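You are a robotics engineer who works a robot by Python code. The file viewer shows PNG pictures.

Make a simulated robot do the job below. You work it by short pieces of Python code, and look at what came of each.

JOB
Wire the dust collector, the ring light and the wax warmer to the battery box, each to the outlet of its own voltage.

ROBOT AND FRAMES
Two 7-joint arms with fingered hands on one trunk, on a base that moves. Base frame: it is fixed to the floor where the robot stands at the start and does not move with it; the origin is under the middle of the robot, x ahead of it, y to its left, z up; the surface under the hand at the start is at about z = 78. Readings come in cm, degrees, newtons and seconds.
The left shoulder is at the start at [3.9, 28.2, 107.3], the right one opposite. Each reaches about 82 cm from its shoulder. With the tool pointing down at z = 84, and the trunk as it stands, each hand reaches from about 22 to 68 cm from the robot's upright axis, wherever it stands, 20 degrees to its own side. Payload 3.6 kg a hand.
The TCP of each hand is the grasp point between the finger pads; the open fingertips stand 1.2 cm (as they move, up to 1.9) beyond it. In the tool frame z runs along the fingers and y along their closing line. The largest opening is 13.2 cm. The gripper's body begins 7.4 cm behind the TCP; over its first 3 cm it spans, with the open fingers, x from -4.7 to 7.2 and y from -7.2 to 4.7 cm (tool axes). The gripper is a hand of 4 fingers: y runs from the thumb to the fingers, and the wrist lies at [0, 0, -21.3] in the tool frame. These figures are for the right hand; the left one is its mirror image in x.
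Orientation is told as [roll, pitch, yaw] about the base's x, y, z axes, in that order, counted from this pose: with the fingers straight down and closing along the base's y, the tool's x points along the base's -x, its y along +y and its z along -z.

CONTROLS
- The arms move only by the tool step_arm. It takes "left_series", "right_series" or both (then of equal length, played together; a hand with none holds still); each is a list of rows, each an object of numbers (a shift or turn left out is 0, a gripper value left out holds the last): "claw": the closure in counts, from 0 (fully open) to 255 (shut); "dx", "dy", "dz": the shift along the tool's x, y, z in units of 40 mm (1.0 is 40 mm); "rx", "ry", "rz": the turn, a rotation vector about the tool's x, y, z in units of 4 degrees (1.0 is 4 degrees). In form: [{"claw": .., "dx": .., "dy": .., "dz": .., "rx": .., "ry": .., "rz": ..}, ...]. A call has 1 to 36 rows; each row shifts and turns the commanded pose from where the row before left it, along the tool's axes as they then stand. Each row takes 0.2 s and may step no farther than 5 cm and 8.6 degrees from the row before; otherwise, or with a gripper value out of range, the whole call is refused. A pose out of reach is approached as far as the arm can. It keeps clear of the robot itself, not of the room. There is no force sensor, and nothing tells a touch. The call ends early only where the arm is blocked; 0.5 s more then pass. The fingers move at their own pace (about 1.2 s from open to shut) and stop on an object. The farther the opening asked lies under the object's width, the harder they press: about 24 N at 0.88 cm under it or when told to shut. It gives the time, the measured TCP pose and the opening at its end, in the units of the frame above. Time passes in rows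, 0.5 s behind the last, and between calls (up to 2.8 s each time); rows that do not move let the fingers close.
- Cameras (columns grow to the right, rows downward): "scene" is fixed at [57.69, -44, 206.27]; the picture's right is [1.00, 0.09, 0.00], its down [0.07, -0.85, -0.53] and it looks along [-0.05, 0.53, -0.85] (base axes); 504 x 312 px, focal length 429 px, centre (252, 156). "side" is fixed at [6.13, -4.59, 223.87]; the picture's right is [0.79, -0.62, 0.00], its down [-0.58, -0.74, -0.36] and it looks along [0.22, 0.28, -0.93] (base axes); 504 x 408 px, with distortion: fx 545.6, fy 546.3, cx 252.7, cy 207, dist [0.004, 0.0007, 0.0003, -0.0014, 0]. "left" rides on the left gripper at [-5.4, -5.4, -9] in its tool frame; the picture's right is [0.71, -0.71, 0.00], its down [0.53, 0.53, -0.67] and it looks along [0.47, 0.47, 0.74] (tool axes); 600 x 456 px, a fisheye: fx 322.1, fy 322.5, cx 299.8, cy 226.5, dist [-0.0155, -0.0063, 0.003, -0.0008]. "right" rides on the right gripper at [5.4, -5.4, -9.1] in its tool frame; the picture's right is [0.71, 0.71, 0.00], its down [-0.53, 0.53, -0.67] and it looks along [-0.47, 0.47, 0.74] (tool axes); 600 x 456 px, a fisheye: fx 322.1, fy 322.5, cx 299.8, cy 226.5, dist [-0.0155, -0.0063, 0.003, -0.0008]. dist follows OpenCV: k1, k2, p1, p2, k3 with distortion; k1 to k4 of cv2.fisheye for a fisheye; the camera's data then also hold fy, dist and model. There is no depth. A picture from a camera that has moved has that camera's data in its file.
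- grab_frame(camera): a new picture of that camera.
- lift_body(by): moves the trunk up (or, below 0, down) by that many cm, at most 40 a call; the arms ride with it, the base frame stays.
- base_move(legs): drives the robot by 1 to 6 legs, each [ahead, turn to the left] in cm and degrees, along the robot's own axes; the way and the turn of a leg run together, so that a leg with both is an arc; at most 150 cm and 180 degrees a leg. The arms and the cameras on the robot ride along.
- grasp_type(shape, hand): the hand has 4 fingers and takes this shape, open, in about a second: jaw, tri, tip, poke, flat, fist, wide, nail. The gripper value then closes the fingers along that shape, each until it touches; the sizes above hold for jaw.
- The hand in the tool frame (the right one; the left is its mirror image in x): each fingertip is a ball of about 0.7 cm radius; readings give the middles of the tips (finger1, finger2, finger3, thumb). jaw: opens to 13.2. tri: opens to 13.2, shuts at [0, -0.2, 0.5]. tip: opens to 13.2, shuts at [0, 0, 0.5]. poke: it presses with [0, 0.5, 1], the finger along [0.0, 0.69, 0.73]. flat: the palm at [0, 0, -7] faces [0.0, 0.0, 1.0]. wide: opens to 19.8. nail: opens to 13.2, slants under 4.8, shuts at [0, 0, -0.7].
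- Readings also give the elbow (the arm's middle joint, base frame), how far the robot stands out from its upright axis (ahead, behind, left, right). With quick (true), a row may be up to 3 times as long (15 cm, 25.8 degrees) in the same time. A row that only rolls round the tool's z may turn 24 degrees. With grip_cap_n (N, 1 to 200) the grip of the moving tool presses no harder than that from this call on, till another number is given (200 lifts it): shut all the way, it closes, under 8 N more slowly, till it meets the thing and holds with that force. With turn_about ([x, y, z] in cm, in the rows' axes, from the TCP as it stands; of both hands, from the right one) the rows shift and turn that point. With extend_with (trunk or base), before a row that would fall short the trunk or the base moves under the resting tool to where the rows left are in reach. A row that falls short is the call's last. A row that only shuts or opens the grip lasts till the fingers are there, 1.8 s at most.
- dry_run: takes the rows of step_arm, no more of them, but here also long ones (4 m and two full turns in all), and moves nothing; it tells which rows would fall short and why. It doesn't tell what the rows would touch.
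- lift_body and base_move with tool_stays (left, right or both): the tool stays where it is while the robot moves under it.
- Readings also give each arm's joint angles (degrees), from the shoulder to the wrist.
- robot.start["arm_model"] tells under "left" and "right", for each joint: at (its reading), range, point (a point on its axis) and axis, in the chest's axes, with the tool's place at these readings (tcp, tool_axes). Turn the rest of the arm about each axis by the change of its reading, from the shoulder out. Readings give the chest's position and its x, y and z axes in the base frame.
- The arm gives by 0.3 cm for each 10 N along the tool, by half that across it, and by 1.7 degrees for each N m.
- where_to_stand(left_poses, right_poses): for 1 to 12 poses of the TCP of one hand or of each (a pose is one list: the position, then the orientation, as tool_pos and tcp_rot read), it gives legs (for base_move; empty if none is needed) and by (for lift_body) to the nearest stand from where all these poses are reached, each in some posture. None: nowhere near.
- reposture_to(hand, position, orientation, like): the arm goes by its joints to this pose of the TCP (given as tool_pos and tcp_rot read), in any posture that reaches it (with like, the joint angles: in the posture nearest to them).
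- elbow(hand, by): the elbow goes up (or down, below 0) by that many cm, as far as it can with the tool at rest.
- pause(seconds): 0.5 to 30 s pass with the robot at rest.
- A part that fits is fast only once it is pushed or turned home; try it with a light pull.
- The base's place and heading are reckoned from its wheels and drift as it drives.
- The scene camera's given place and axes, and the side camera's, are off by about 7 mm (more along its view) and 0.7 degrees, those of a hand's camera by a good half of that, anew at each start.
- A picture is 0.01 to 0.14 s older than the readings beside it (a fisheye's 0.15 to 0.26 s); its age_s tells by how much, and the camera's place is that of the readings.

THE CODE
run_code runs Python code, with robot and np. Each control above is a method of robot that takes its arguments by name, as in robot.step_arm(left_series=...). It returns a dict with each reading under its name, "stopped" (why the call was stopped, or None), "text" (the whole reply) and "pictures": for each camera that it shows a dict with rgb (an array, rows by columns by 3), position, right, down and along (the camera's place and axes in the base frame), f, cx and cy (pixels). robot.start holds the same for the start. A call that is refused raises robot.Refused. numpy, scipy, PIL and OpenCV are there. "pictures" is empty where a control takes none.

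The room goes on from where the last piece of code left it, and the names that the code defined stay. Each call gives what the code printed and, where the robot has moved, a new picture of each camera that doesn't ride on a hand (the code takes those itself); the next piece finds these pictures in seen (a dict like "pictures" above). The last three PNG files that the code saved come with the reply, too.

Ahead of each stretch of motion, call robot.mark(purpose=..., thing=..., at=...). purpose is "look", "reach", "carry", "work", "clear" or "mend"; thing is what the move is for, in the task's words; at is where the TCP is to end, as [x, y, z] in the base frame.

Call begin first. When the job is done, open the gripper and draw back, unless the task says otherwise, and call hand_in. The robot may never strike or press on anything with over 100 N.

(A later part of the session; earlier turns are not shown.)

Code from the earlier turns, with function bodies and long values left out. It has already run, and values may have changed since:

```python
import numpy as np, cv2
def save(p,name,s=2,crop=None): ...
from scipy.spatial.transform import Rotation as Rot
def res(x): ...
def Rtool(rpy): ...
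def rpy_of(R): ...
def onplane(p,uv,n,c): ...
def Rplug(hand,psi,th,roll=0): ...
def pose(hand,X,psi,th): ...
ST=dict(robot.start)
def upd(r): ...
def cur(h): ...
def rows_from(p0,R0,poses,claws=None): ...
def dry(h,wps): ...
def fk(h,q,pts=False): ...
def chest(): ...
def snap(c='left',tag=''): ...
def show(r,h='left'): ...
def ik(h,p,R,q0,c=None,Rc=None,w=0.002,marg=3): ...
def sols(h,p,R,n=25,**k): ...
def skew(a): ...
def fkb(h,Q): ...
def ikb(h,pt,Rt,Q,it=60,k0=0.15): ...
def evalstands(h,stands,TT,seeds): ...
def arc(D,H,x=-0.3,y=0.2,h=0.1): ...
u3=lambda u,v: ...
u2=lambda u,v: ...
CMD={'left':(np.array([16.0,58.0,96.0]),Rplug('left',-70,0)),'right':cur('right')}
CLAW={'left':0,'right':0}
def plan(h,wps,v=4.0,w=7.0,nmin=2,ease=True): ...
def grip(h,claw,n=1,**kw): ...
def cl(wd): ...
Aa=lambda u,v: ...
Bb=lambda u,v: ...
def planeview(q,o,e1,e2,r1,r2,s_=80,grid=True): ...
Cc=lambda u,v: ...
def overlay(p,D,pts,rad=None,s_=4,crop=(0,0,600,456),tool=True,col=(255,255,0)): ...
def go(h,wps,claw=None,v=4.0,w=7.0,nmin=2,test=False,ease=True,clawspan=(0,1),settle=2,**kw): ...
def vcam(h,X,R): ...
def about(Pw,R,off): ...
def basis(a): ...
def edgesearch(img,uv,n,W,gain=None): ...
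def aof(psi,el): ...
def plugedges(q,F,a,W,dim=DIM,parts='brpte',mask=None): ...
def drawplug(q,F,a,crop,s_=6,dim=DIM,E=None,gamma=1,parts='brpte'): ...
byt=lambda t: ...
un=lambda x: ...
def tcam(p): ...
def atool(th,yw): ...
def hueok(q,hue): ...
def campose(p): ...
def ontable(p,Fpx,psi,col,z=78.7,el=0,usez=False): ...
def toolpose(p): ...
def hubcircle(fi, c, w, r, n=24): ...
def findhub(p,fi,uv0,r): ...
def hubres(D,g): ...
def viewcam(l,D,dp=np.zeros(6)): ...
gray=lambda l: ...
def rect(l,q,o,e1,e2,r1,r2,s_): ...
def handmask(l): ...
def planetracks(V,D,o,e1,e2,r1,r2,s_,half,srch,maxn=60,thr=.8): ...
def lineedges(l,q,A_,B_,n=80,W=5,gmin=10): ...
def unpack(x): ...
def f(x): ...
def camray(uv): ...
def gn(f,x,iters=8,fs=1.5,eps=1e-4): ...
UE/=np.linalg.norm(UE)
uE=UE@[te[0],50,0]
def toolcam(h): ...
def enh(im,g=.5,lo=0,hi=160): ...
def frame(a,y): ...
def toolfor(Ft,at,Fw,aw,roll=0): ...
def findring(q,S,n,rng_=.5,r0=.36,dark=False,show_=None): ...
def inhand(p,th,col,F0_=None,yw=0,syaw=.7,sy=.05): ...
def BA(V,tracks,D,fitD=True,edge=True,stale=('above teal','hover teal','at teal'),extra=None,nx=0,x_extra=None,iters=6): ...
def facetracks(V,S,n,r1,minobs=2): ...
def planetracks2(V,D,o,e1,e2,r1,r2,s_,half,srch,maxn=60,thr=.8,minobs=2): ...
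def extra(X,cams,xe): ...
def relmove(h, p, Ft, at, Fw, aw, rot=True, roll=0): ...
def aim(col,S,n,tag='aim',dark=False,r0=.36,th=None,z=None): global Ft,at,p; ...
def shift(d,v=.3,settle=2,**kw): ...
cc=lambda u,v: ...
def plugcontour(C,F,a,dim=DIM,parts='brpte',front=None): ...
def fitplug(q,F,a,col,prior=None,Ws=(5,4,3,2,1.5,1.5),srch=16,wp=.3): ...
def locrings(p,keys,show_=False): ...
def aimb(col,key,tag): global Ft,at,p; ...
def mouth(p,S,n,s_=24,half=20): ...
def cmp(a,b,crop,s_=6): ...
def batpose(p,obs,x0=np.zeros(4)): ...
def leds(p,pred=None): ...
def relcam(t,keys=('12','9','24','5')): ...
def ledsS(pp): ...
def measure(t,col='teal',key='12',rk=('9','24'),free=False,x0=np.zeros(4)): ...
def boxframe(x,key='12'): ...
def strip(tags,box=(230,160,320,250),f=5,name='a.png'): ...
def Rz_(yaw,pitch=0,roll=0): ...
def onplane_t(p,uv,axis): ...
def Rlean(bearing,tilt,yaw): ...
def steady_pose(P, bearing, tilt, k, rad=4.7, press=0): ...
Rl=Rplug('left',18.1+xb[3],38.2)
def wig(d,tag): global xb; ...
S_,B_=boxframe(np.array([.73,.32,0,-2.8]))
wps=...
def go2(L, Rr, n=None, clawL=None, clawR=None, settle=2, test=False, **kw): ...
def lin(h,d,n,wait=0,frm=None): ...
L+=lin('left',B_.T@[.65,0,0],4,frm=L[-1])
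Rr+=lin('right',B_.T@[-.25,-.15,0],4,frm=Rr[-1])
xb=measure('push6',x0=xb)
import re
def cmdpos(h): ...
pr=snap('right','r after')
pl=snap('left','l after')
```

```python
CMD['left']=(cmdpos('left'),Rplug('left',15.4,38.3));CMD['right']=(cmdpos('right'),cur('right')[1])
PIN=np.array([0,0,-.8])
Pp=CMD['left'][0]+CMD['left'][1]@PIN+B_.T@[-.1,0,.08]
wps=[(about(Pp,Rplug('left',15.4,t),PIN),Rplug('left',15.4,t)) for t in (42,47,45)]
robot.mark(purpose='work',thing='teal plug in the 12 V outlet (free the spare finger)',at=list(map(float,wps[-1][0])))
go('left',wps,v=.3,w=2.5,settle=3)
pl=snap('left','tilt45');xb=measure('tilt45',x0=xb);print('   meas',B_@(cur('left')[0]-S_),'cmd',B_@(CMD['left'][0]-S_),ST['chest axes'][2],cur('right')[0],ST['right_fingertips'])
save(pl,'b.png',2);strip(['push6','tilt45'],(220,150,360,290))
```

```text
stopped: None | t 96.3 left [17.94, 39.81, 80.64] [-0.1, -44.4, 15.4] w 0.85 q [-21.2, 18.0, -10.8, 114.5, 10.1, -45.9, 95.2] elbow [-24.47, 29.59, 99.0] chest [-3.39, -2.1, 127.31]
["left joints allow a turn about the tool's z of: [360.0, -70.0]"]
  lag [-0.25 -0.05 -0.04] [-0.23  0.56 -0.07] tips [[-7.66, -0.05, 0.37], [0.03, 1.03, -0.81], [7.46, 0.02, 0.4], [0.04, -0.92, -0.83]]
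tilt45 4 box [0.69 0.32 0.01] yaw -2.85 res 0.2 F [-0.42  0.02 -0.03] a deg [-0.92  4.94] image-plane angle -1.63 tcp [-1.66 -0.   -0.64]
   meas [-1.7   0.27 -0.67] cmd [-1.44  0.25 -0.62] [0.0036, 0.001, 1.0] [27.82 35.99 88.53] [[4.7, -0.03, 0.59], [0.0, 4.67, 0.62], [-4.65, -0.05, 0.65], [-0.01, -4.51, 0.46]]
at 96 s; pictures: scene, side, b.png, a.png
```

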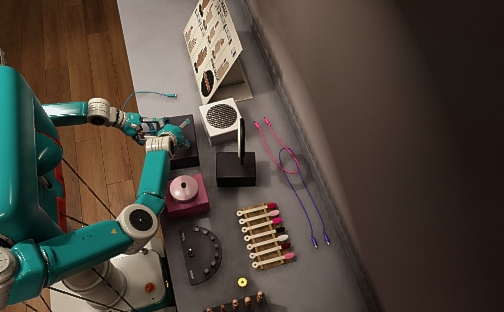

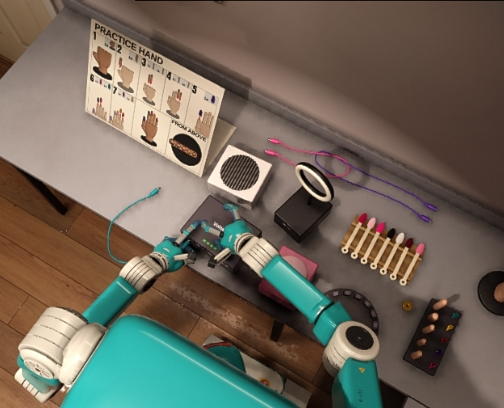

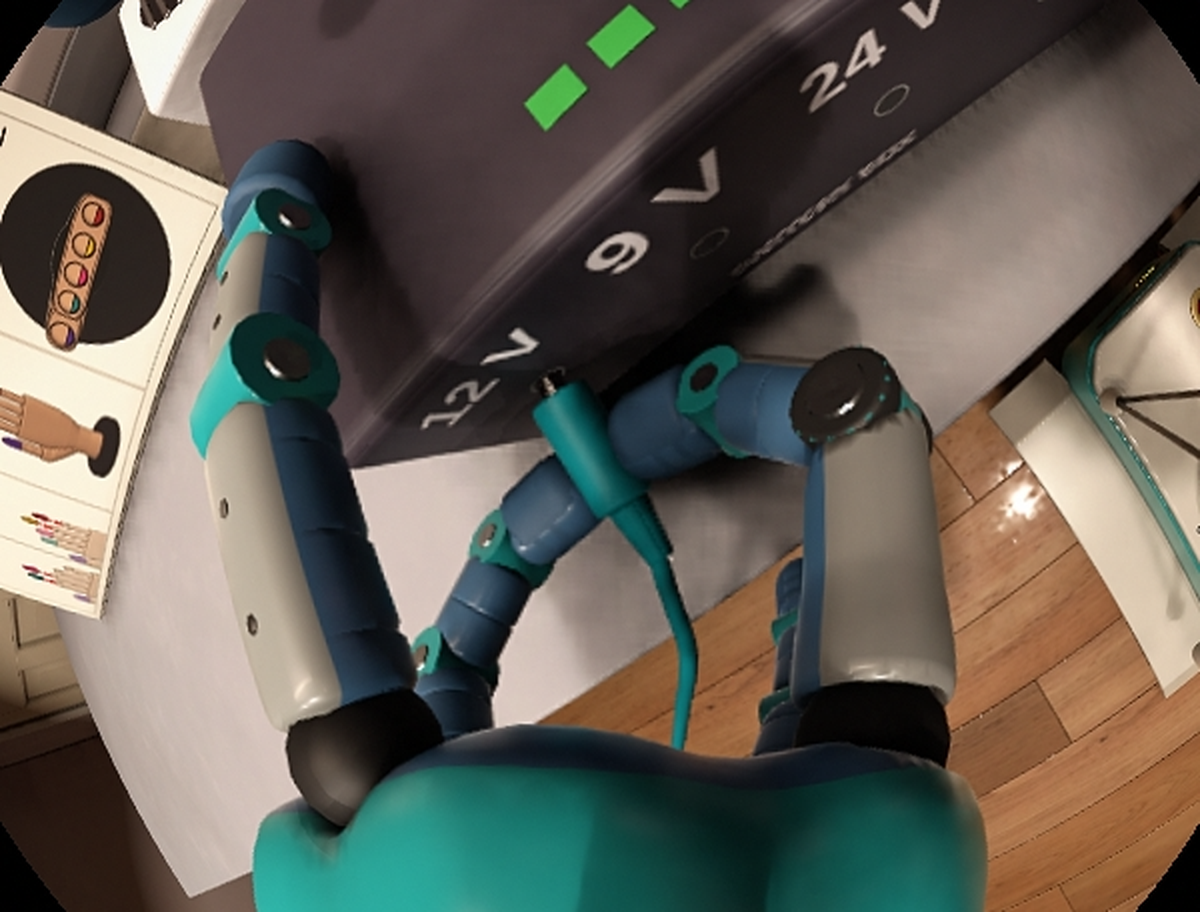

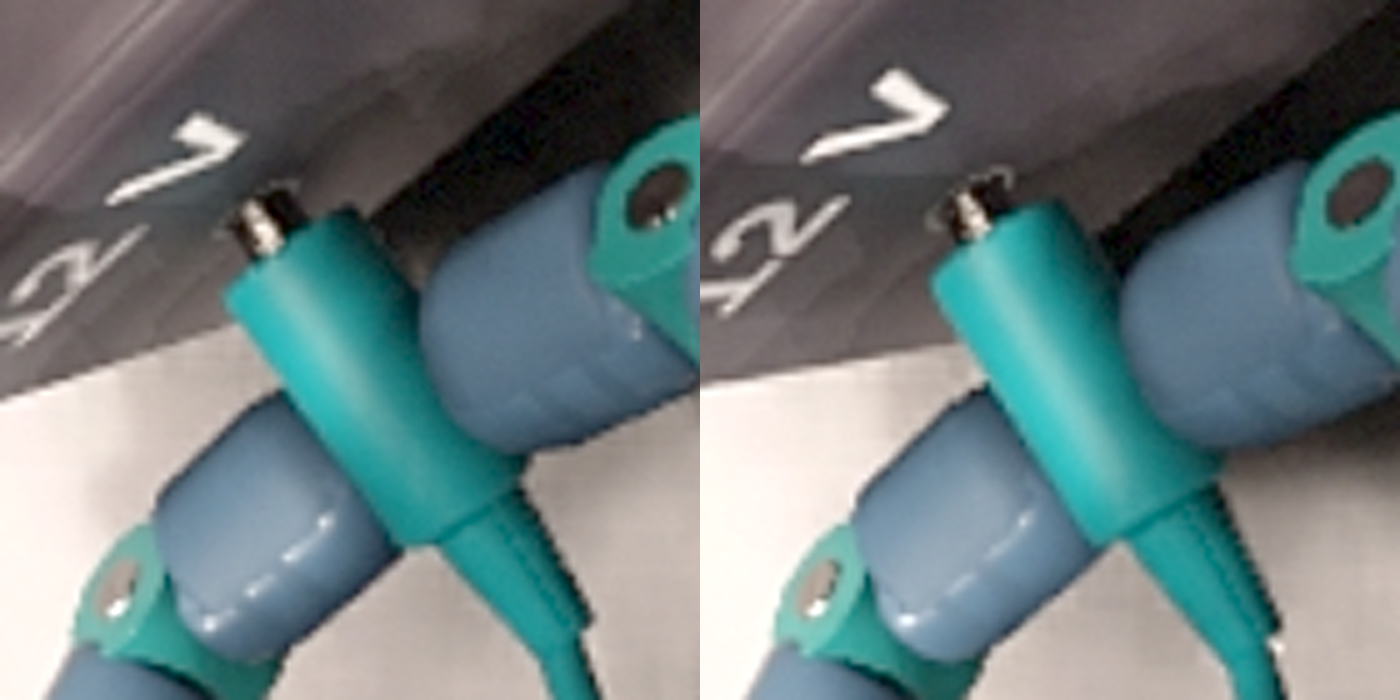

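```python
S_,B_=boxframe(xb)
robot.mark(purpose='work',thing='teal plug in the 12 V outlet (press home)',at=list(map(float,S_+B_.T@[-1.25,0,-.55])))
X0=CMD['left'][0];Rl=Rplug('left',15.3,45.7)
go('left',[(X0+B_.T@[-.05,0,.17],Rl),(X0+B_.T@[.5,0,.17],Rl)],v=.17,settle=3)
pl=snap('left','push7');xb=measure('push7',x0=xb);print('   meas',B_@(cur('left')[0]-S_),'cmd',B_@(CMD['left'][0]-S_),ST['chest axes'][2],cur('right')[0],ST['right_fingertips'])
strip(['tilt45','push7'],(220,150,360,290))
```

```text
stopped: None | t 98.2 left [17.94, 39.9, 80.64] [0.5, -44.8, 15.0] w 0.93 q [-21.2, 17.5, -10.8, 114.2, 9.4, -45.4, 95.0] elbow [-24.41, 29.34, 98.67] chest [-3.5, -2.06, 127.25]
["left joints allow a turn about the tool's z of: [360.0, -70.0]"]
  lag [-0.74 -0.09 -0.21] [0.1  0.96 0.06] tips [[-7.66, -0.05, 0.37], [0.03, 1.03, -0.81], [7.46, 0.02, 0.4], [0.04, -0.92, -0.83]]
push7 4 box [0.77 0.39 0.02] yaw -2.76 res 0.4 F [-0.42  0.02 -0.04] a deg [-1.51  5.89] image-plane angle -1.62 tcp [-1.57  0.02 -0.66]
   meas [-1.57  0.12 -0.67] cmd [-0.83  0.01 -0.45] [0.0028, 0.001, 1.0] [27.8  36.06 88.69] [[4.7, -0.03, 0.59], [0.0, 4.67, 0.62], [-4.78, 0.0, 0.42], [-0.05, -4.61, 0.5]]
at 98 s; pictures: scene, side, a.png
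```

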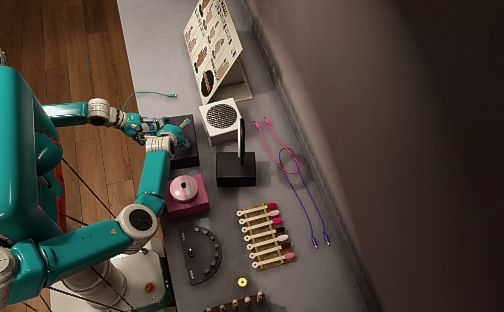

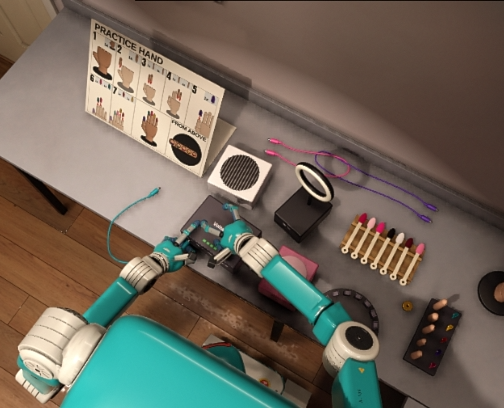

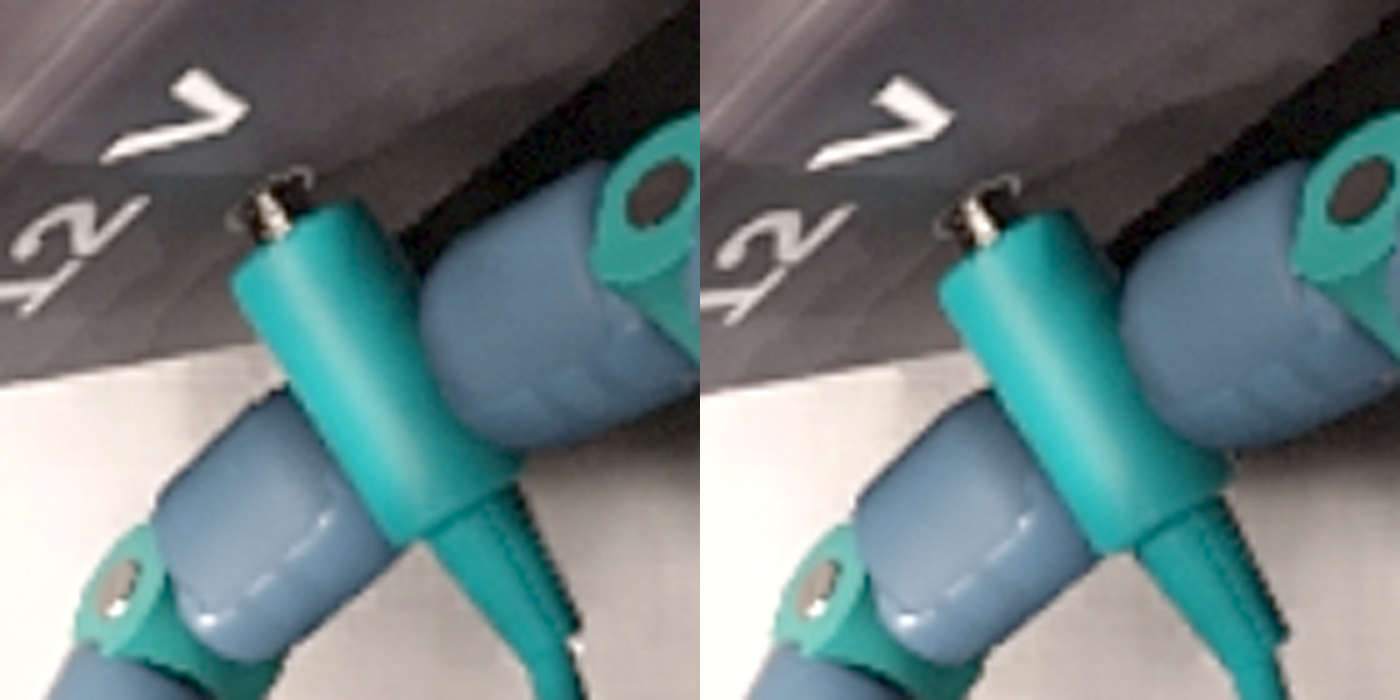

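```python
X0=CMD['left'][0];Rl=Rplug('left',15.3,43.0)
go('left',[(X0+B_.T@[-.6,0,.06],Rl)],v=.2,w=1.5,settle=3)
pl=snap('left','level');xb=measure('level',x0=xb);print('   meas',B_@(cur('left')[0]-S_),'cmd',B_@(CMD['left'][0]-S_),ST['chest axes'][2],cur('right')[0],ST['right_fingertips'])
strip(['push7','level'],(220,150,360,290))
tp,tR=pl['pose'];f3=tp+tR@pl['tips'][2];print('rear tip u',f3@UE-uE if len(UE)==3 else f3[:2]@UE-uE,f3[2])
```

```text
stopped: None | t 100.0 left [17.85, 39.76, 80.79] [0.2, -42.7, 15.5] w 0.82 q [-20.6, 17.7, -10.7, 115.2, 9.9, -49.0, 95.3] elbow [-23.91, 29.26, 98.46] chest [-3.45, -1.95, 127.16]
["left joints allow a turn about the tool's z of: [360.0, -70.0]"]
  lag [-0.25 -0.07 -0.12] [0.06 0.33 0.34] tips [[-7.66, -0.05, 0.37], [0.03, 1.03, -0.81], [7.46, 0.02, 0.4], [0.04, -0.92, -0.83]]
level 4 box [ 0.7   0.37 -0.04] yaw -2.74 res 0.6 F [-0.42  0.02 -0.02] a deg [-0.25  2.57] image-plane angle -1.04 tcp [-1.68 -0.01 -0.52]
   meas [-1.69  0.   -0.52] cmd [-1.43  0.01 -0.39] [0.0038, 0.0013, 1.0] [27.83 36.05 88.73] [[4.7, -0.03, 0.59], [0.0, 4.67, 0.62], [-4.66, -0.04, 0.61], [0.0, -4.54, 0.64]]
rear tip u -1.2786329261350744 75.39959150563911
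at 100 s; pictures: scene, side, a.png
```

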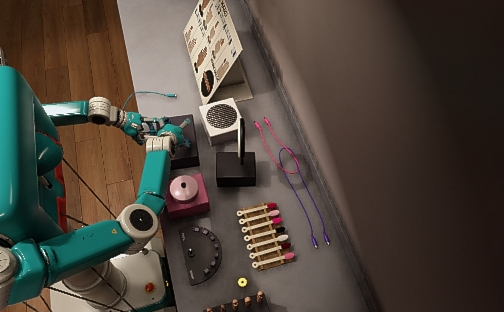

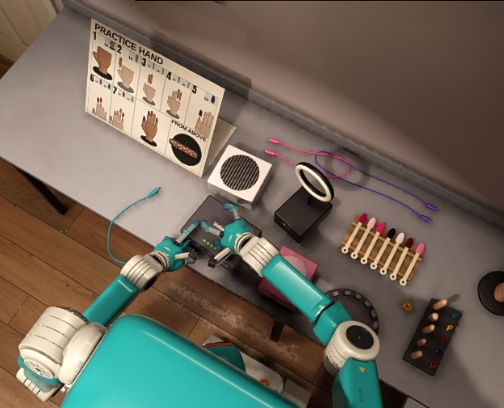

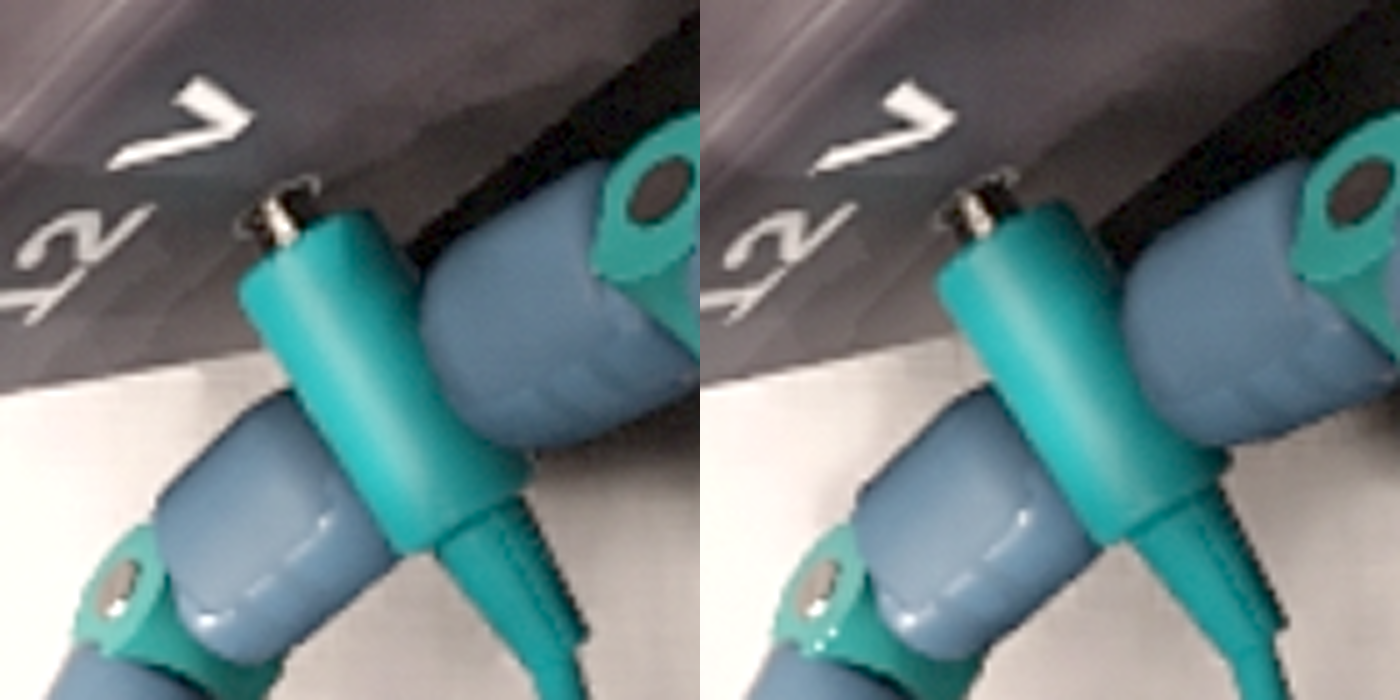

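```python
L=lin('left',B_.T@[.15,0,.02],3);L+=lin('left',B_.T@[.95,0,.2],5,frm=L[-1])
Rr=lin('right',[0,-.1,-.85],3)
go2(L,Rr,settle=3)
pl=snap('left','push8');xb=measure('push8',x0=xb);print('   meas',B_@(cur('left')[0]-S_),'cmd',B_@(CMD['left'][0]-S_),ST['chest axes'][2],cur('right')[0],ST['right_fingertips'])
strip(['level','push8'],(220,150,360,290))
```

```text
stopped: None | t 102.7 left [18.39, 39.9, 81.01] [0.3, -42.2, 15.5] w 0.85 q [-19.2, 17.4, -10.5, 114.6, 10.0, -50.3, 95.3] elbow [-23.32, 29.7, 98.21] chest [-3.61, -2.27, 127.23]
["left joints allow a turn about the tool's z of: [360.0, -70.0]", "right joints allow a turn about the tool's z of: [20.0, -70.0]"]
  lag [-0.77 -0.22 -0.12] [0.   0.83 0.4 ] tips [[-7.66, -0.05, 0.37], [0.03, 1.03, -0.81], [7.46, 0.02, 0.4], [0.04, -0.92, -0.83]]
stopped: None | t 102.7 right [27.72, 36.06, 88.49] [39.3, 32.6, -31.8] w 7.8 q [58.6, -6.3, -76.4, 55.1, 48.8, -27.8, 54.6] elbow [28.94, -7.77, 110.85] chest [-3.61, -2.27, 127.23]
["left joints allow a turn about the tool's z of: [360.0, -70.0]", "right joints allow a turn about the tool's z of: [20.0, -70.0]"]
  lag [-0.21  0.2   1.15] [ 0.17  0.6  -0.09] tips [[4.7, -0.03, 0.59], [0.0, 4.67, 0.62], [-4.54, -0.04, 0.54], [-0.04, -4.37, 0.53]]
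push8 4 box [0.72 0.31 0.04] yaw -2.77 res 1.7 F [-0.01  0.02  0.01] a deg [ 0.13 -0.62] image-plane angle 0.19 tcp [-1.19 -0.02 -0.42]
   meas [-1.13 -0.   -0.3 ] cmd [-0.33  0.01 -0.17] [0.002, 0.0001, 1.0] [27.72 36.06 88.49] [[4.7, -0.03, 0.59], [0.0, 4.67, 0.62], [-4.54, -0.04, 0.54], [-0.04, -4.37, 0.53]]
at 103 s; pictures: scene, side, a.png
```

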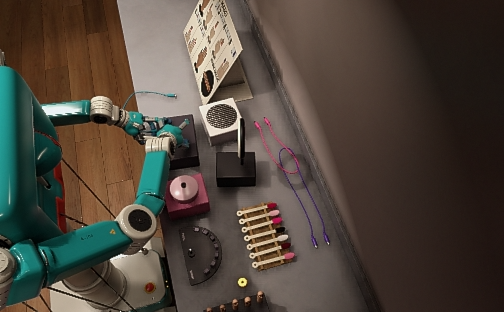

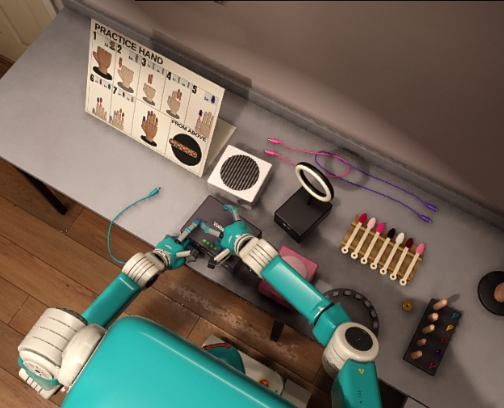

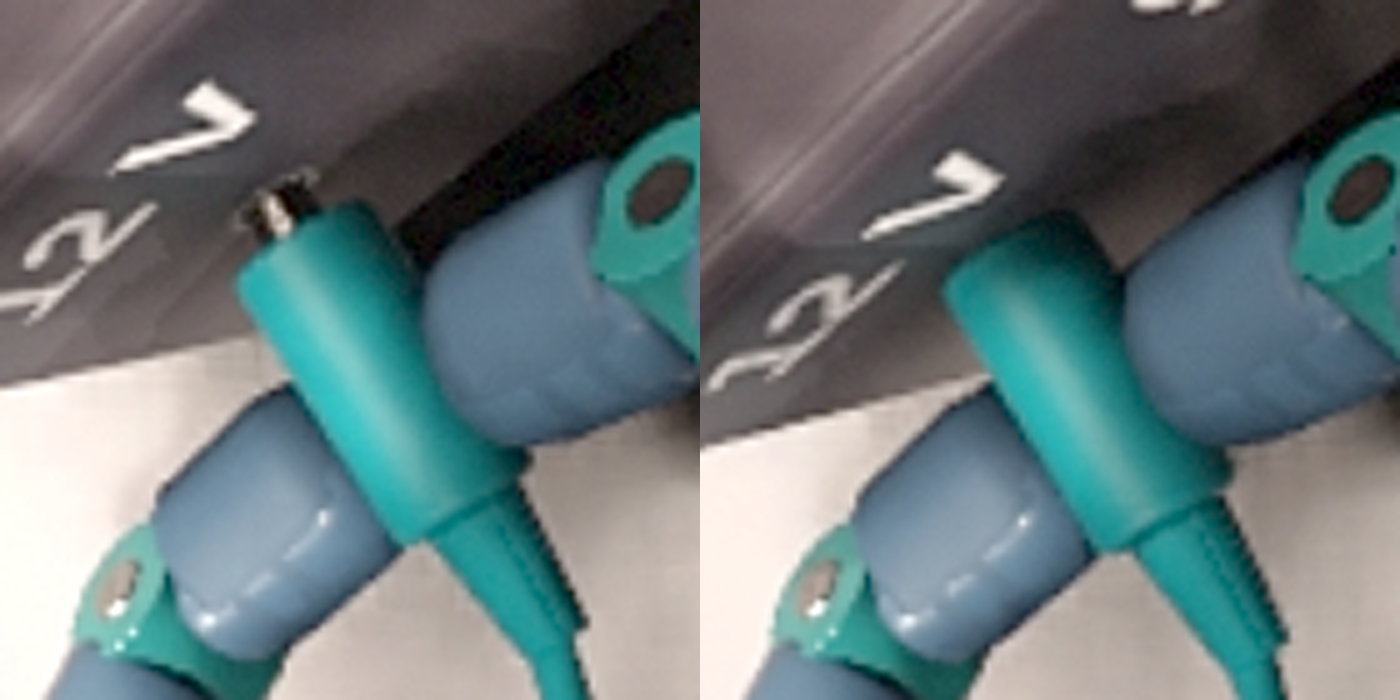

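```python
robot.mark(purpose='work',thing='teal plug in the 12 V outlet (light pull)',at=list(map(float,S_+B_.T@[-1.4,0,-.42])))
L=lin('left',B_.T@[-.85,0,-.2],4);L+=lin('left',B_.T@[-.3,0,-.03],2,frm=L[-1])
Rr=lin('right',[0,0,1.3],4);Rr+=lin('right',[0,-1,2.5],2,frm=Rr[-1])
go2(L,Rr,settle=2)
pl=snap('left','pull2');xb=measure('pull2',x0=xb);print('   meas',B_@(cur('left')[0]-S_),'cmd',B_@(CMD['left'][0]-S_),ST['chest axes'][2],cur('right')[0],ST['right_fingertips'])
strip(['push8','pull2'],(220,150,360,290))
```

```text
stopped: None | t 104.5 left [18.15, 39.83, 80.94] [0.0, -42.9, 15.4] w 0.64 q [-20.4, 17.6, -10.4, 115.3, 10.2, -49.0, 94.9] elbow [-24.33, 29.51, 98.62] chest [-3.32, -1.98, 127.32]
["left joints allow a turn about the tool's z of: [360.0, -70.0]", "right joints allow a turn about the tool's z of: [50.0, -130.0]"]
  lag [0.1  0.01 0.04] [-0.03  0.1   0.1 ] tips [[-7.66, -0.05, 0.37], [0.01, 0.95, -0.66], [7.46, 0.02, 0.4], [0.02, -0.99, -0.7]]
stopped: None | t 104.5 right [28.02, 34.81, 91.11] [39.1, 32.2, -32.3] w 8.11 q [58.4, -1.7, -73.9, 65.6, 43.7, -34.2, 59.8] elbow [30.51, -9.56, 110.84] chest [-3.32, -1.98, 127.32]
["left joints allow a turn about the tool's z of: [360.0, -70.0]", "right joints allow a turn about the tool's z of: [50.0, -130.0]"]
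  lag [ 0.09 -0.05 -0.03] [-0.18  0.35 -0.49] tips [[4.7, -0.03, 0.59], [0.0, 4.67, 0.62], [-4.67, -0.01, 0.53], [0.03, -4.67, 0.49]]
pull2 4 box [0.71 0.31 0.04] yaw -2.71 res 0.9 F [-0.04  0.02  0.01] a deg [ 0.06 -1.26] image-plane angle 0.55 tcp [-1.39  0.04 -0.36]
   meas [-1.38 -0.01 -0.37] cmd [-1.48  0.01 -0.4 ] [0.0046, 0.0017, 1.0] [28.02 34.81 91.11] [[4.7, -0.03, 0.59], [0.0, 4.67, 0.62], [-4.67, -0.01, 0.53], [0.03, -4.67, 0.49]]
at 105 s; pictures: scene, side, a.png
```

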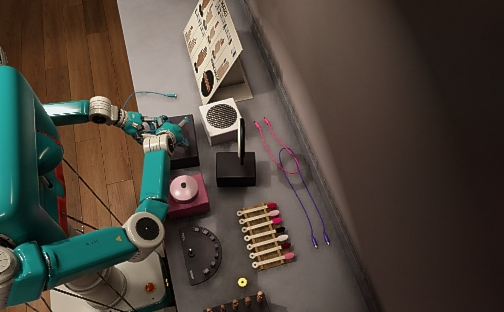

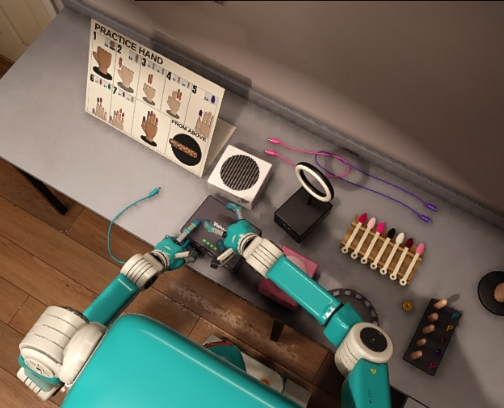

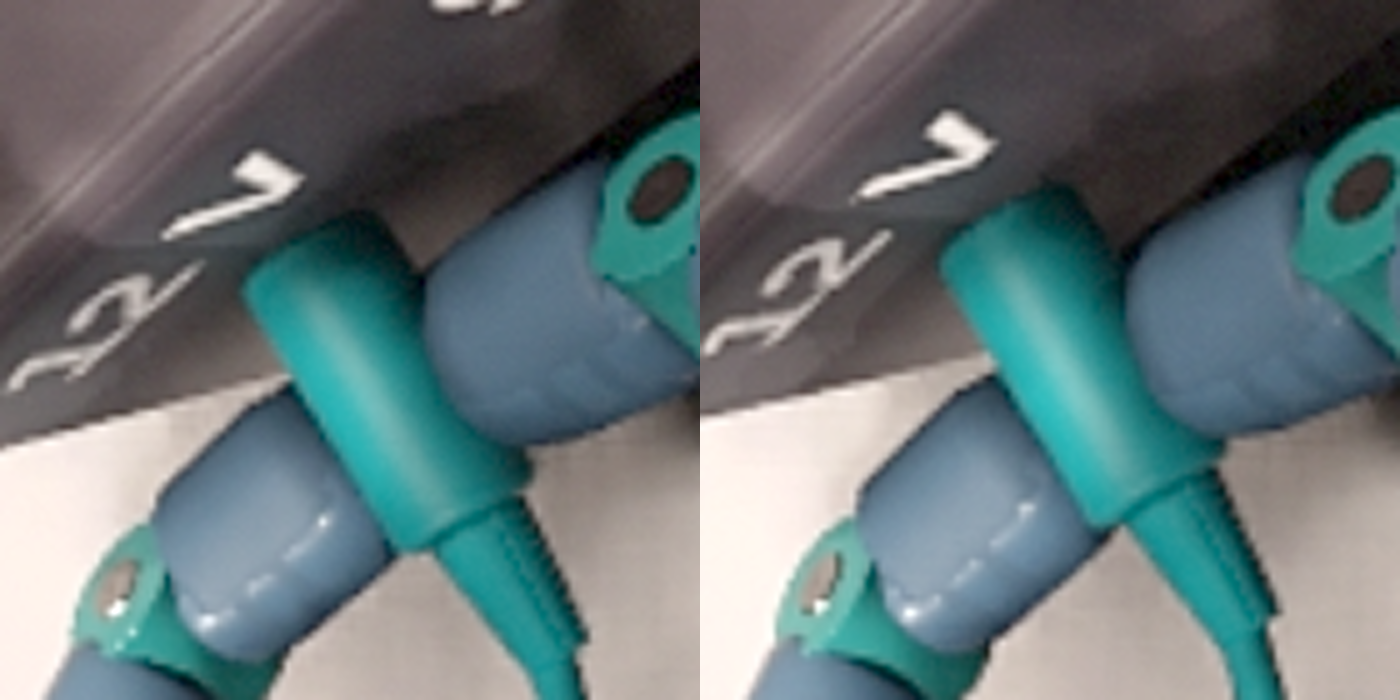

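```python
XB=xb.copy();S_,B_=boxframe(XB);Cb=S_+B_.T@[6.3,-5.73,0];print(S_,Cb,18.1+XB[3])
q0=np.array(ST['left_joint angles'])
def sock(C,h): return np.array([C[0],C[1],88.2])-6.35*aof(h,0)-3.7*aof(h+90,0)
TT=[('grasp home',[41.8,46.2,83.3],25,0),('home up',[41.8,46.2,92],25,0),('stack',[Cb[0],Cb[1],90.2],-45,0),('B pick',[18,59.5,78.3],-25,0),('station',[12.5,52,78.2],10,46),
    ('ins-45',sock(Cb,-45)-1.5*aof(-45,0),-45,44),('ins-30',sock(Cb,-30)-1.5*aof(-30,0),-30,44),('9V',[19,35.8,80.8],15,44),('24V',[20,32,80.8],15,44),('wax',[24,11.5,81],20,70),('ring stack',[20,34,87.7],12,44)]
bx,by,bh=ST['robot x, y, heading']
stands=[(bx,by,bh,z) for z in (127.3,120,114,108)]+[(bx+4.6,by+1.9,bh,z) for z in (127.3,120,114)]
Q,mg,P=evalstands('left',stands,TT,[q0])
for i,s in enumerate(stands):
    print(np.round(s,1))
    for j,t in enumerate(TT):
        Rc=Rot.from_euler('z',s[2],degrees=True).as_matrix()
        print('   %-11s'%t[0],Q[i,j,0].round(0),'%.0f'%mg[i,j,0],'elbow(chest)',P[i,j,0,3].round(0))
```

```text
[19.5  40.19 81.31] [27.09 36.34 81.31] 15.389641575857416
[ -3.8  -2.   22.4 127.3]
   grasp home  [ 63.  11. -15.  11.  29. -70.  96.] -1 elbow(chest) [ 33.  28. -11.]
   home up     [ 60.  23. -36.  40.  50. -88. 110.] 27 elbow(chest) [ 32.  34. -11.]
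   stack       [ 59.  52. -77. 101.  73. -74.  85.] 41 elbow(chest) [27. 47. -7.]
   B pick      [ 27.  54. -43.  67.  65. -69.  53.] 46 elbow(chest) [ 17.  51. -16.]
   station     [-20.  47. -14.  98.  43. -21.  87.] 46 elbow(chest) [ -5.  50. -21.]
   ins-45      [  3.  63. -30. 108.  92. -44.  34.] 36 elbow(chest) [  6.  55. -15.]
   ins-30      [ -5.  59. -26. 118.  65. -39.  64.] 26 elbow(chest) [  2.  54. -17.]
   9V          [-18.  25. -24. 116.  -2. -48. 116.] 28 elbow(chest) [ -6.  40. -28.]
   24V         [-17.  22. -29. 116. -10. -51. 120.] 28 elbow(chest) [ -5.  38. -29.]
   wax         [-16.   0. -57.  87.  93.  50.  -1.] 23 elbow(chest) [ -5.  26. -30.]
   ring stack  [-15.  27. -25. 129.   2. -61. 114.] 15 elbow(chest) [ -4.  41. -28.]
[ -3.8  -2.   22.4 120. ]
   grasp home  [ 60.  21. -32.  37.  46. -87. 107.] 28 elbow(chest) [ 32.  33. -12.]
   home up     [ 70.  35. -58.  50.  75. -88. 118.] 27 elbow(chest) [33. 37. -5.]
   stack       [ 72.  58. -82. 107.  83. -74.  87.] 37 elbow(chest) [28. 48. -0.]
   B pick      [ 31.  65. -47.  80.  73. -72.  60.] 43 elbow(chest) [ 16.  54. -11.]
   station     [-25.  48.  -4. 112.  44. -33.  89.] 32 elbow(chest) [ -7.  51. -20.]
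   ins-45      [  1.  67. -20. 117.  92. -51.  43.] 27 elbow(chest) [  5.  57. -13.]
   ins-30      [ -7.  62. -16. 128.  68. -49.  71.] 16 elbow(chest) [  2.  55. -15.]
   9V          [-17.  28. -22. 130.   2. -62. 115.] 14 elbow(chest) [ -5.  42. -27.]
   24V         [-16.  24. -28. 130.  -6. -65. 118.] 14 elbow(chest) [ -4.  39. -28.]
   wax         [-56. -23. -37. 102.  26.   6.  24.] -5 elbow(chest) [-17.  12. -19.]
   ring stack  [-11.  28. -21. 141.   6. -77. 114.] 3 elbow(chest) [ -2.  42. -28.]
[ -3.8  -2.   22.4 114. ]
   grasp home  [ 66.  31. -50.  47.  66. -89. 116.] 26 elbow(chest) [33. 36. -8.]
   home up     [ 80.  41. -73.  53.  90. -87. 121.] 28 elbow(chest) [33. 38.  1.]
   stack       [ 82.  62. -85. 110.  92. -76.  87.] 34 elbow(chest) [28. 48.  5.]
   B pick      [ 37.  73. -51.  88.  79. -74.  63.] 41 elbow(chest) [16. 56. -6.]
   station     [-27.  48.   5. 122.  47. -44.  90.] 22 elbow(chest) [ -8.  51. -19.]
   ins-45      [  2.  71. -12. 122.  96. -56.  50.] 22 elbow(chest) [  5.  58. -10.]
   ins-30      [ -5.  66.  -8. 134.  73. -54.  77.] 10 elbow(chest) [  3.  57. -13.]
   9V          [-14.  29. -19. 140.   6. -74. 114.] 4 elbow(chest) [ -3.  42. -27.]
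   24V         [-12.  23. -25. 140.  -2. -78. 115.] 4 elbow(chest) [ -2.  39. -29.]
   wax         [-17.   2. -63. 115. -71. -61. 149.] 23 elbow(chest) [ -6.  26. -30.]
   ring stack  [ -2.  33. -20. 144.  13. -90. 121.] -4 elbow(chest) [  4.  45. -27.]
[ -3.8  -2.   22.4 108. ]
   grasp home  [ 76.  38. -67.  52.  84. -88. 120.] 27 elbow(chest) [33. 38. -2.]
   home up     [ 90.  43. -83.  53. 101. -88. 120.] 27 elbow(chest) [33. 38.  6.]
   stack       [ 91.  65. -87. 111. 100. -78.  85.] 33 elbow(chest) [27. 48.  9.]
   B pick      [ 44.  80. -55.  92.  86. -77.  65.] 38 elbow(chest) [16. 57. -2.]
   station     [-27.  50.  14. 129.  51. -53.  92.] 15 elbow(chest) [ -8.  52. -18.]
   ins-45      [  4.  75.  -5. 126. 101. -60.  55.] 18 elbow(chest) [ 6. 58. -8.]
   ins-30      [ -2.  73.  -1. 138.  81. -57.  83.] 6 elbow(chest) [ 4. 58. -9.]
   9V          [ -6.  33. -17. 144.  12. -88. 120.] -3 elbow(chest) [  1.  45. -27.]
   24V         [ -5.  22. -23. 144.   2. -93. 115.] -3 elbow(chest) [  2.  39. -29.]
   wax         [-13.   0. -67. 124. -66. -70. 139.] 20 elbow(chest) [ -4.  26. -31.]
   ring stack  [ 13.  49. -22. 144.  27. -99. 140.] -8 elbow(chest) [ 11.  51. -20.]
[  0.8  -0.1  22.4 127.3]
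   grasp home  [ 47.  24. -36.  50.  45. -83. 114.] 32 elbow(chest) [ 28.  36. -17.]
   home up     [ 58.  39. -57.  66.  69. -84. 126.] 31 elbow(chest) [ 30.  41. -10.]
   stack       [ 57.  56. -78. 112.  69. -74.  93.] 32 elbow(chest) [26. 49. -7.]
   B pick      [ 19.  59. -41.  80.  64. -67.  59.] 48 elbow(chest) [ 12.  54. -15.]
   station     [-28.  48. -13. 103.  41. -17.  88.] 38 elbow(chest) [ -9.  50. -19.]
   ins-45      [ -5.  68. -30. 115.  91. -38.  35.] 29 elbow(chest) [  2.  57. -13.]
   ins-30      [-14.  63. -26. 125.  61. -35.  67.] 19 elbow(chest) [ -2.  55. -15.]
   9V          [-27.  26. -25. 121.  -7. -45. 117.] 23 elbow(chest) [-10.  40. -26.]
   24V         [-25.  23. -31. 121. -15. -48. 122.] 23 elbow(chest) [-10.  39. -27.]
   wax         [-21.   3. -63.  89.  89.  55.   2.] 26 elbow(chest) [ -8.  27. -30.]
   ring stack  [-24.  29. -26. 135.  -3. -58. 115.] 9 elbow(chest) [ -9.  42. -26.]
[  0.8  -0.1  22.4 120. ]
   grasp home  [ 56.  36. -54.  64.  66. -85. 125.] 30 elbow(chest) [ 30.  40. -12.]
   home up     [ 72.  47. -73.  72.  86. -82. 131.] 33 elbow(chest) [31. 43. -2.]
   stack       [ 70.  62. -82. 119.  79. -75.  95.] 25 elbow(chest) [27. 49. -0.]
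   B pick      [ 22.  70. -43.  92.  71. -71.  65.] 44 elbow(chest) [ 12.  56. -10.]
   station     [-34.  49.  -2. 117.  43. -29.  88.] 27 elbow(chest) [-12.  51. -17.]
   ins-45      [-10.  72. -16. 125.  91. -46.  44.] 19 elbow(chest) [  1.  58. -11.]
   ins-30      [-18.  65. -12. 136.  65. -45.  72.] 8 elbow(chest) [ -3.  56. -14.]
   9V          [-26.  29. -23. 136.  -2. -58. 115.] 8 elbow(chest) [-10.  42. -26.]
   24V         [-25.  25. -30. 136. -11. -62. 119.] 8 elbow(chest) [-10.  40. -27.]
   wax         [-27.   3. -63. 105.  94.  53. -15.] 26 elbow(chest) [-11.  26. -28.]
   ring stack  [-21.  27. -22. 144.   2. -74. 111.] -3 elbow(chest) [ -8.  41. -27.]
[  0.8  -0.1  22.4 114. ]
   grasp home  [ 67.  45. -67.  70.  80. -82. 130.] 33 elbow(chest) [31. 42. -5.]
   home up     [ 83.  51. -82.  75.  96. -81. 132.] 34 elbow(chest) [31. 43.  3.]
   stack       [ 80.  66. -84. 122.  89. -76.  95.] 22 elbow(chest) [26. 49.  5.]
   B pick      [ 26.  78. -44.  99.  78. -73.  67.] 42 elbow(chest) [12. 58. -5.]
   station     [-37.  44.  10. 127.  49. -42.  84.] 17 elbow(chest) [-13.  49. -18.]
   ins-45      [-12.  74.  -4. 131.  95. -52.  50.] 13 elbow(chest) [ 1. 58. -9.]
   ins-30      [-18.  68.  -2. 142.  71. -51.  78.] 2 elbow(chest) [ -2.  57. -11.]
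   9V          [-24.  28. -19. 144.   2. -71. 113.] -2 elbow(chest) [ -9.  42. -26.]
   24V         [-23.  23. -28. 144.  -7. -75. 113.] -2 elbow(chest) [ -8.  39. -28.]
   wax         [-66. -23. -51. 115.  50.   8.  -4.] -2 elbow(chest) [-20.  10. -16.]
   ring stack  [-15.  29. -19. 144.   7. -90. 114.] -10 elbow(chest) [ -4.  42. -27.]
at 105 s; pictures: none, as the robot has not moved
```

```python
def plan2(h,wps,v=4.0,w=7.0,frm=None,**k):
    sv=CMD[h]
    if frm: CMD[h]=frm
    ps,_=plan(h,wps,v,w,**k);CMD[h]=sv;return ps
robot.mark(purpose='clear',thing='teal plug in the 12 V outlet',at=list(map(float,CMD['left'][0]+[-1,-.5,8])))
X0,R0=CMD['left']
go('left',[(X0+B_[0]*.15,R0)],claw=cl(3.2),nmin=1,clawspan=(0,.01),settle=2)
pl=snap('left','A released');save(pl,'a.png',2)
```

```text
stopped: None | t 106.3 left [17.99, 39.86, 80.9] [0.1, -42.7, 15.6] w 3.29 q [-20.4, 17.5, -10.5, 115.3, 10.0, -49.2, 95.0] elbow [-23.89, 29.34, 98.67] chest [-3.36, -1.97, 127.32]
["left joints allow a turn about the tool's z of: [360.0, -70.0]"]
  lag [-0.2  0.  -0. ] [-0.01  0.31  0.37] tips [[-9.58, 0.0, -0.9], [0.0, 2.34, -0.72], [8.97, 0.01, -0.29], [0.01, -2.26, -0.71]]
at 106 s; pictures: scene, side, a.png
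```

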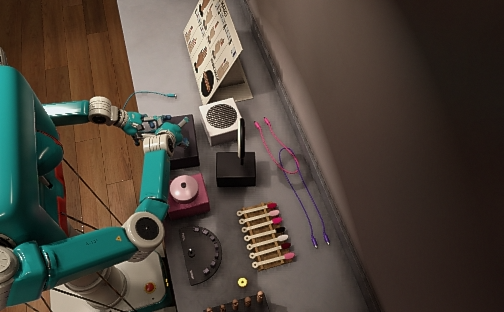

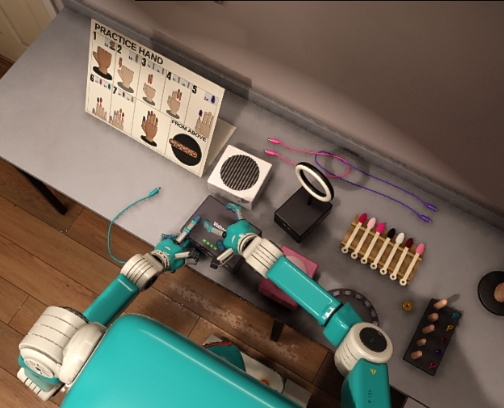

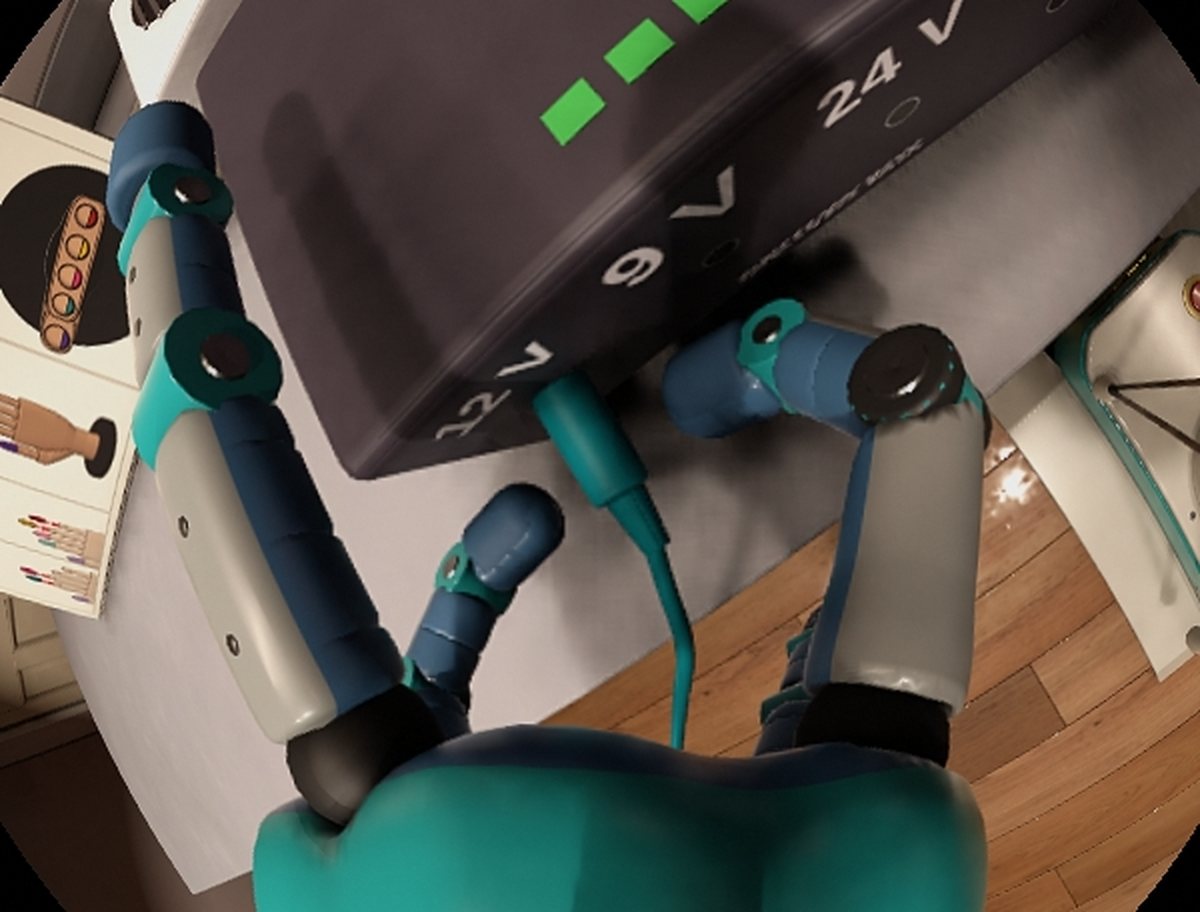

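```python
X0,R0=CMD['left']
Cd=np.array([41.8,46.25,0])
wl=[(X0+B_.T@[-1.3,-.1,2.5],R0),(X0+B_.T@[-1.5,-.3,9],Rplug('left',16,40)),(np.array([24,43,98.]),Rplug('left',20,22)),(np.array([39.5,45.5,103.]),Rplug('left',25,0))]
Rb=Rlean(105,55,105-135)
L=plan2('left',wl,v=3.6);Rr=plan2('right',[(np.array([29,26,99.]),Rlean(97,51,97-135)),(np.array([30,16,108.]),Rb)],v=3.6)
print(len(L),len(Rr));go2(L,Rr,test=True)
robot.mark(purpose='reach',thing='dust collector',at=[41.8,46.2,83.3])
go2(L,Rr,clawR=255,settle=1)
```

```text
12 9
every row is in reach
left fingertips at the last pose, as now bent (base frame): [[48.3, 49.7, 103.7], [38.6, 47.7, 103.6], [31.4, 41.8, 103.3], [40.6, 43.6, 103.6]]
right fingertips at the last pose, as now bent (base frame): [[26.2, 17.6, 110.4], [32.6, 19.3, 110.4], [33.6, 15.5, 105.0], [27.2, 13.8, 105.0]]
stopped: None | t 110.1 left [39.47, 45.63, 102.61] [0.2, 0.4, 25.4] w 3.29 q [59.7, 30.1, -27.2, 62.6, 49.9, -107.9, 117.8] elbow [11.55, 44.53, 117.32] chest [-3.31, -1.94, 127.33]
["left joints allow a turn about the tool's z of: [290.0, -60.0]", "right joints allow a turn about the tool's z of: [150.0, -360.0]"]
  lag [-0.03  0.13 -0.39] [0.01 0.45 0.4 ] tips [[-9.58, 0.0, -0.9], [0.0, 2.34, -0.72], [8.97, 0.01, -0.29], [0.01, -2.26, -0.71]]
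stopped: None | t 110.1 right [29.93, 16.06, 108.1] [44.8, 35.9, -15.3] w 0.0 q [63.0, 42.3, -67.2, 118.7, 69.8, -38.2, 50.6] elbow [40.87, -29.27, 119.64] chest [-3.31, -1.94, 127.33]
["left joints allow a turn about the tool's z of: [290.0, -60.0]", "right joints allow a turn about the tool's z of: [150.0, -360.0]"]
  lag [-0.07  0.06  0.1 ] [-0.25  0.59 -0.18] tips [[0.62, 0.04, 0.51], [-0.03, 0.49, 0.52], [-0.57, -0.03, 0.52], [-0.03, -0.45, 0.4]]
at 110 s; pictures: scene, side
```

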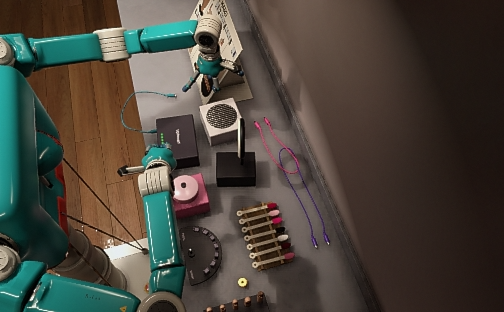

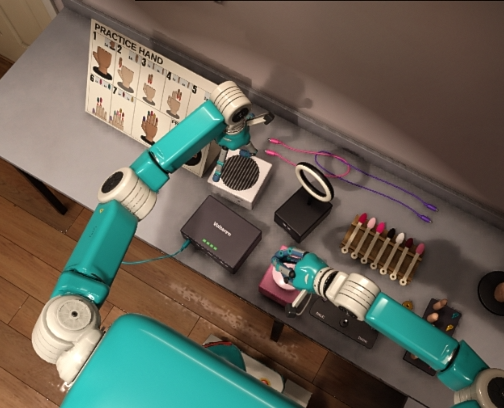

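```python
pl0=snap('left','dust hi');pr0=snap('right','wax hi')
r=upd(robot.grasp_type(shape='wide',hand='left'));CLAW['left']=0;print(ST['left_fingertips'],ST['left_grip_width'])
r=upd(robot.lift_body(by=-7.3));show(r,'left');show(r,'right')
for h in('left','right'): print(h,cmdpos(h),CMD[h][0],cur(h)[0])
pl=snap('left','dust hover');pr=snap('right','wax lo');save(pl0,'a.png',2);save(pl,'b.png',2);save(pr,'c.png',2)
```

```text
[[-10.36, -0.06, -1.67], [0.04, 9.97, -1.18], [10.26, 0.05, -1.74], [0.06, -10.21, -1.5]] 19.03
stopped: None | t 112.5 left [39.54, 45.72, 95.72] [0.2, 0.4, 25.4] w 19.6 q [57.2, 21.2, -9.6, 63.2, 30.5, -115.3, 109.4] elbow [12.72, 41.45, 107.18] chest [-3.21, -1.76, 119.92]
stopped: None | t 112.5 right [30.08, 16.0, 100.9] [44.8, 35.9, -15.3] w 0.0 q [54.7, 37.8, -56.5, 118.5, 68.8, -48.3, 45.3] elbow [39.25, -28.64, 107.91] chest [-3.21, -1.76, 119.92]
left [39.62 45.71 95.54] [ 39.5  45.5 103. ] [39.54 45.72 95.72]
right [ 30.    16.08 100.7 ] [ 30.  16. 108.] [ 30.08  16.   100.9 ]
at 113 s; pictures: scene, side, a.png, b.png, c.png
```

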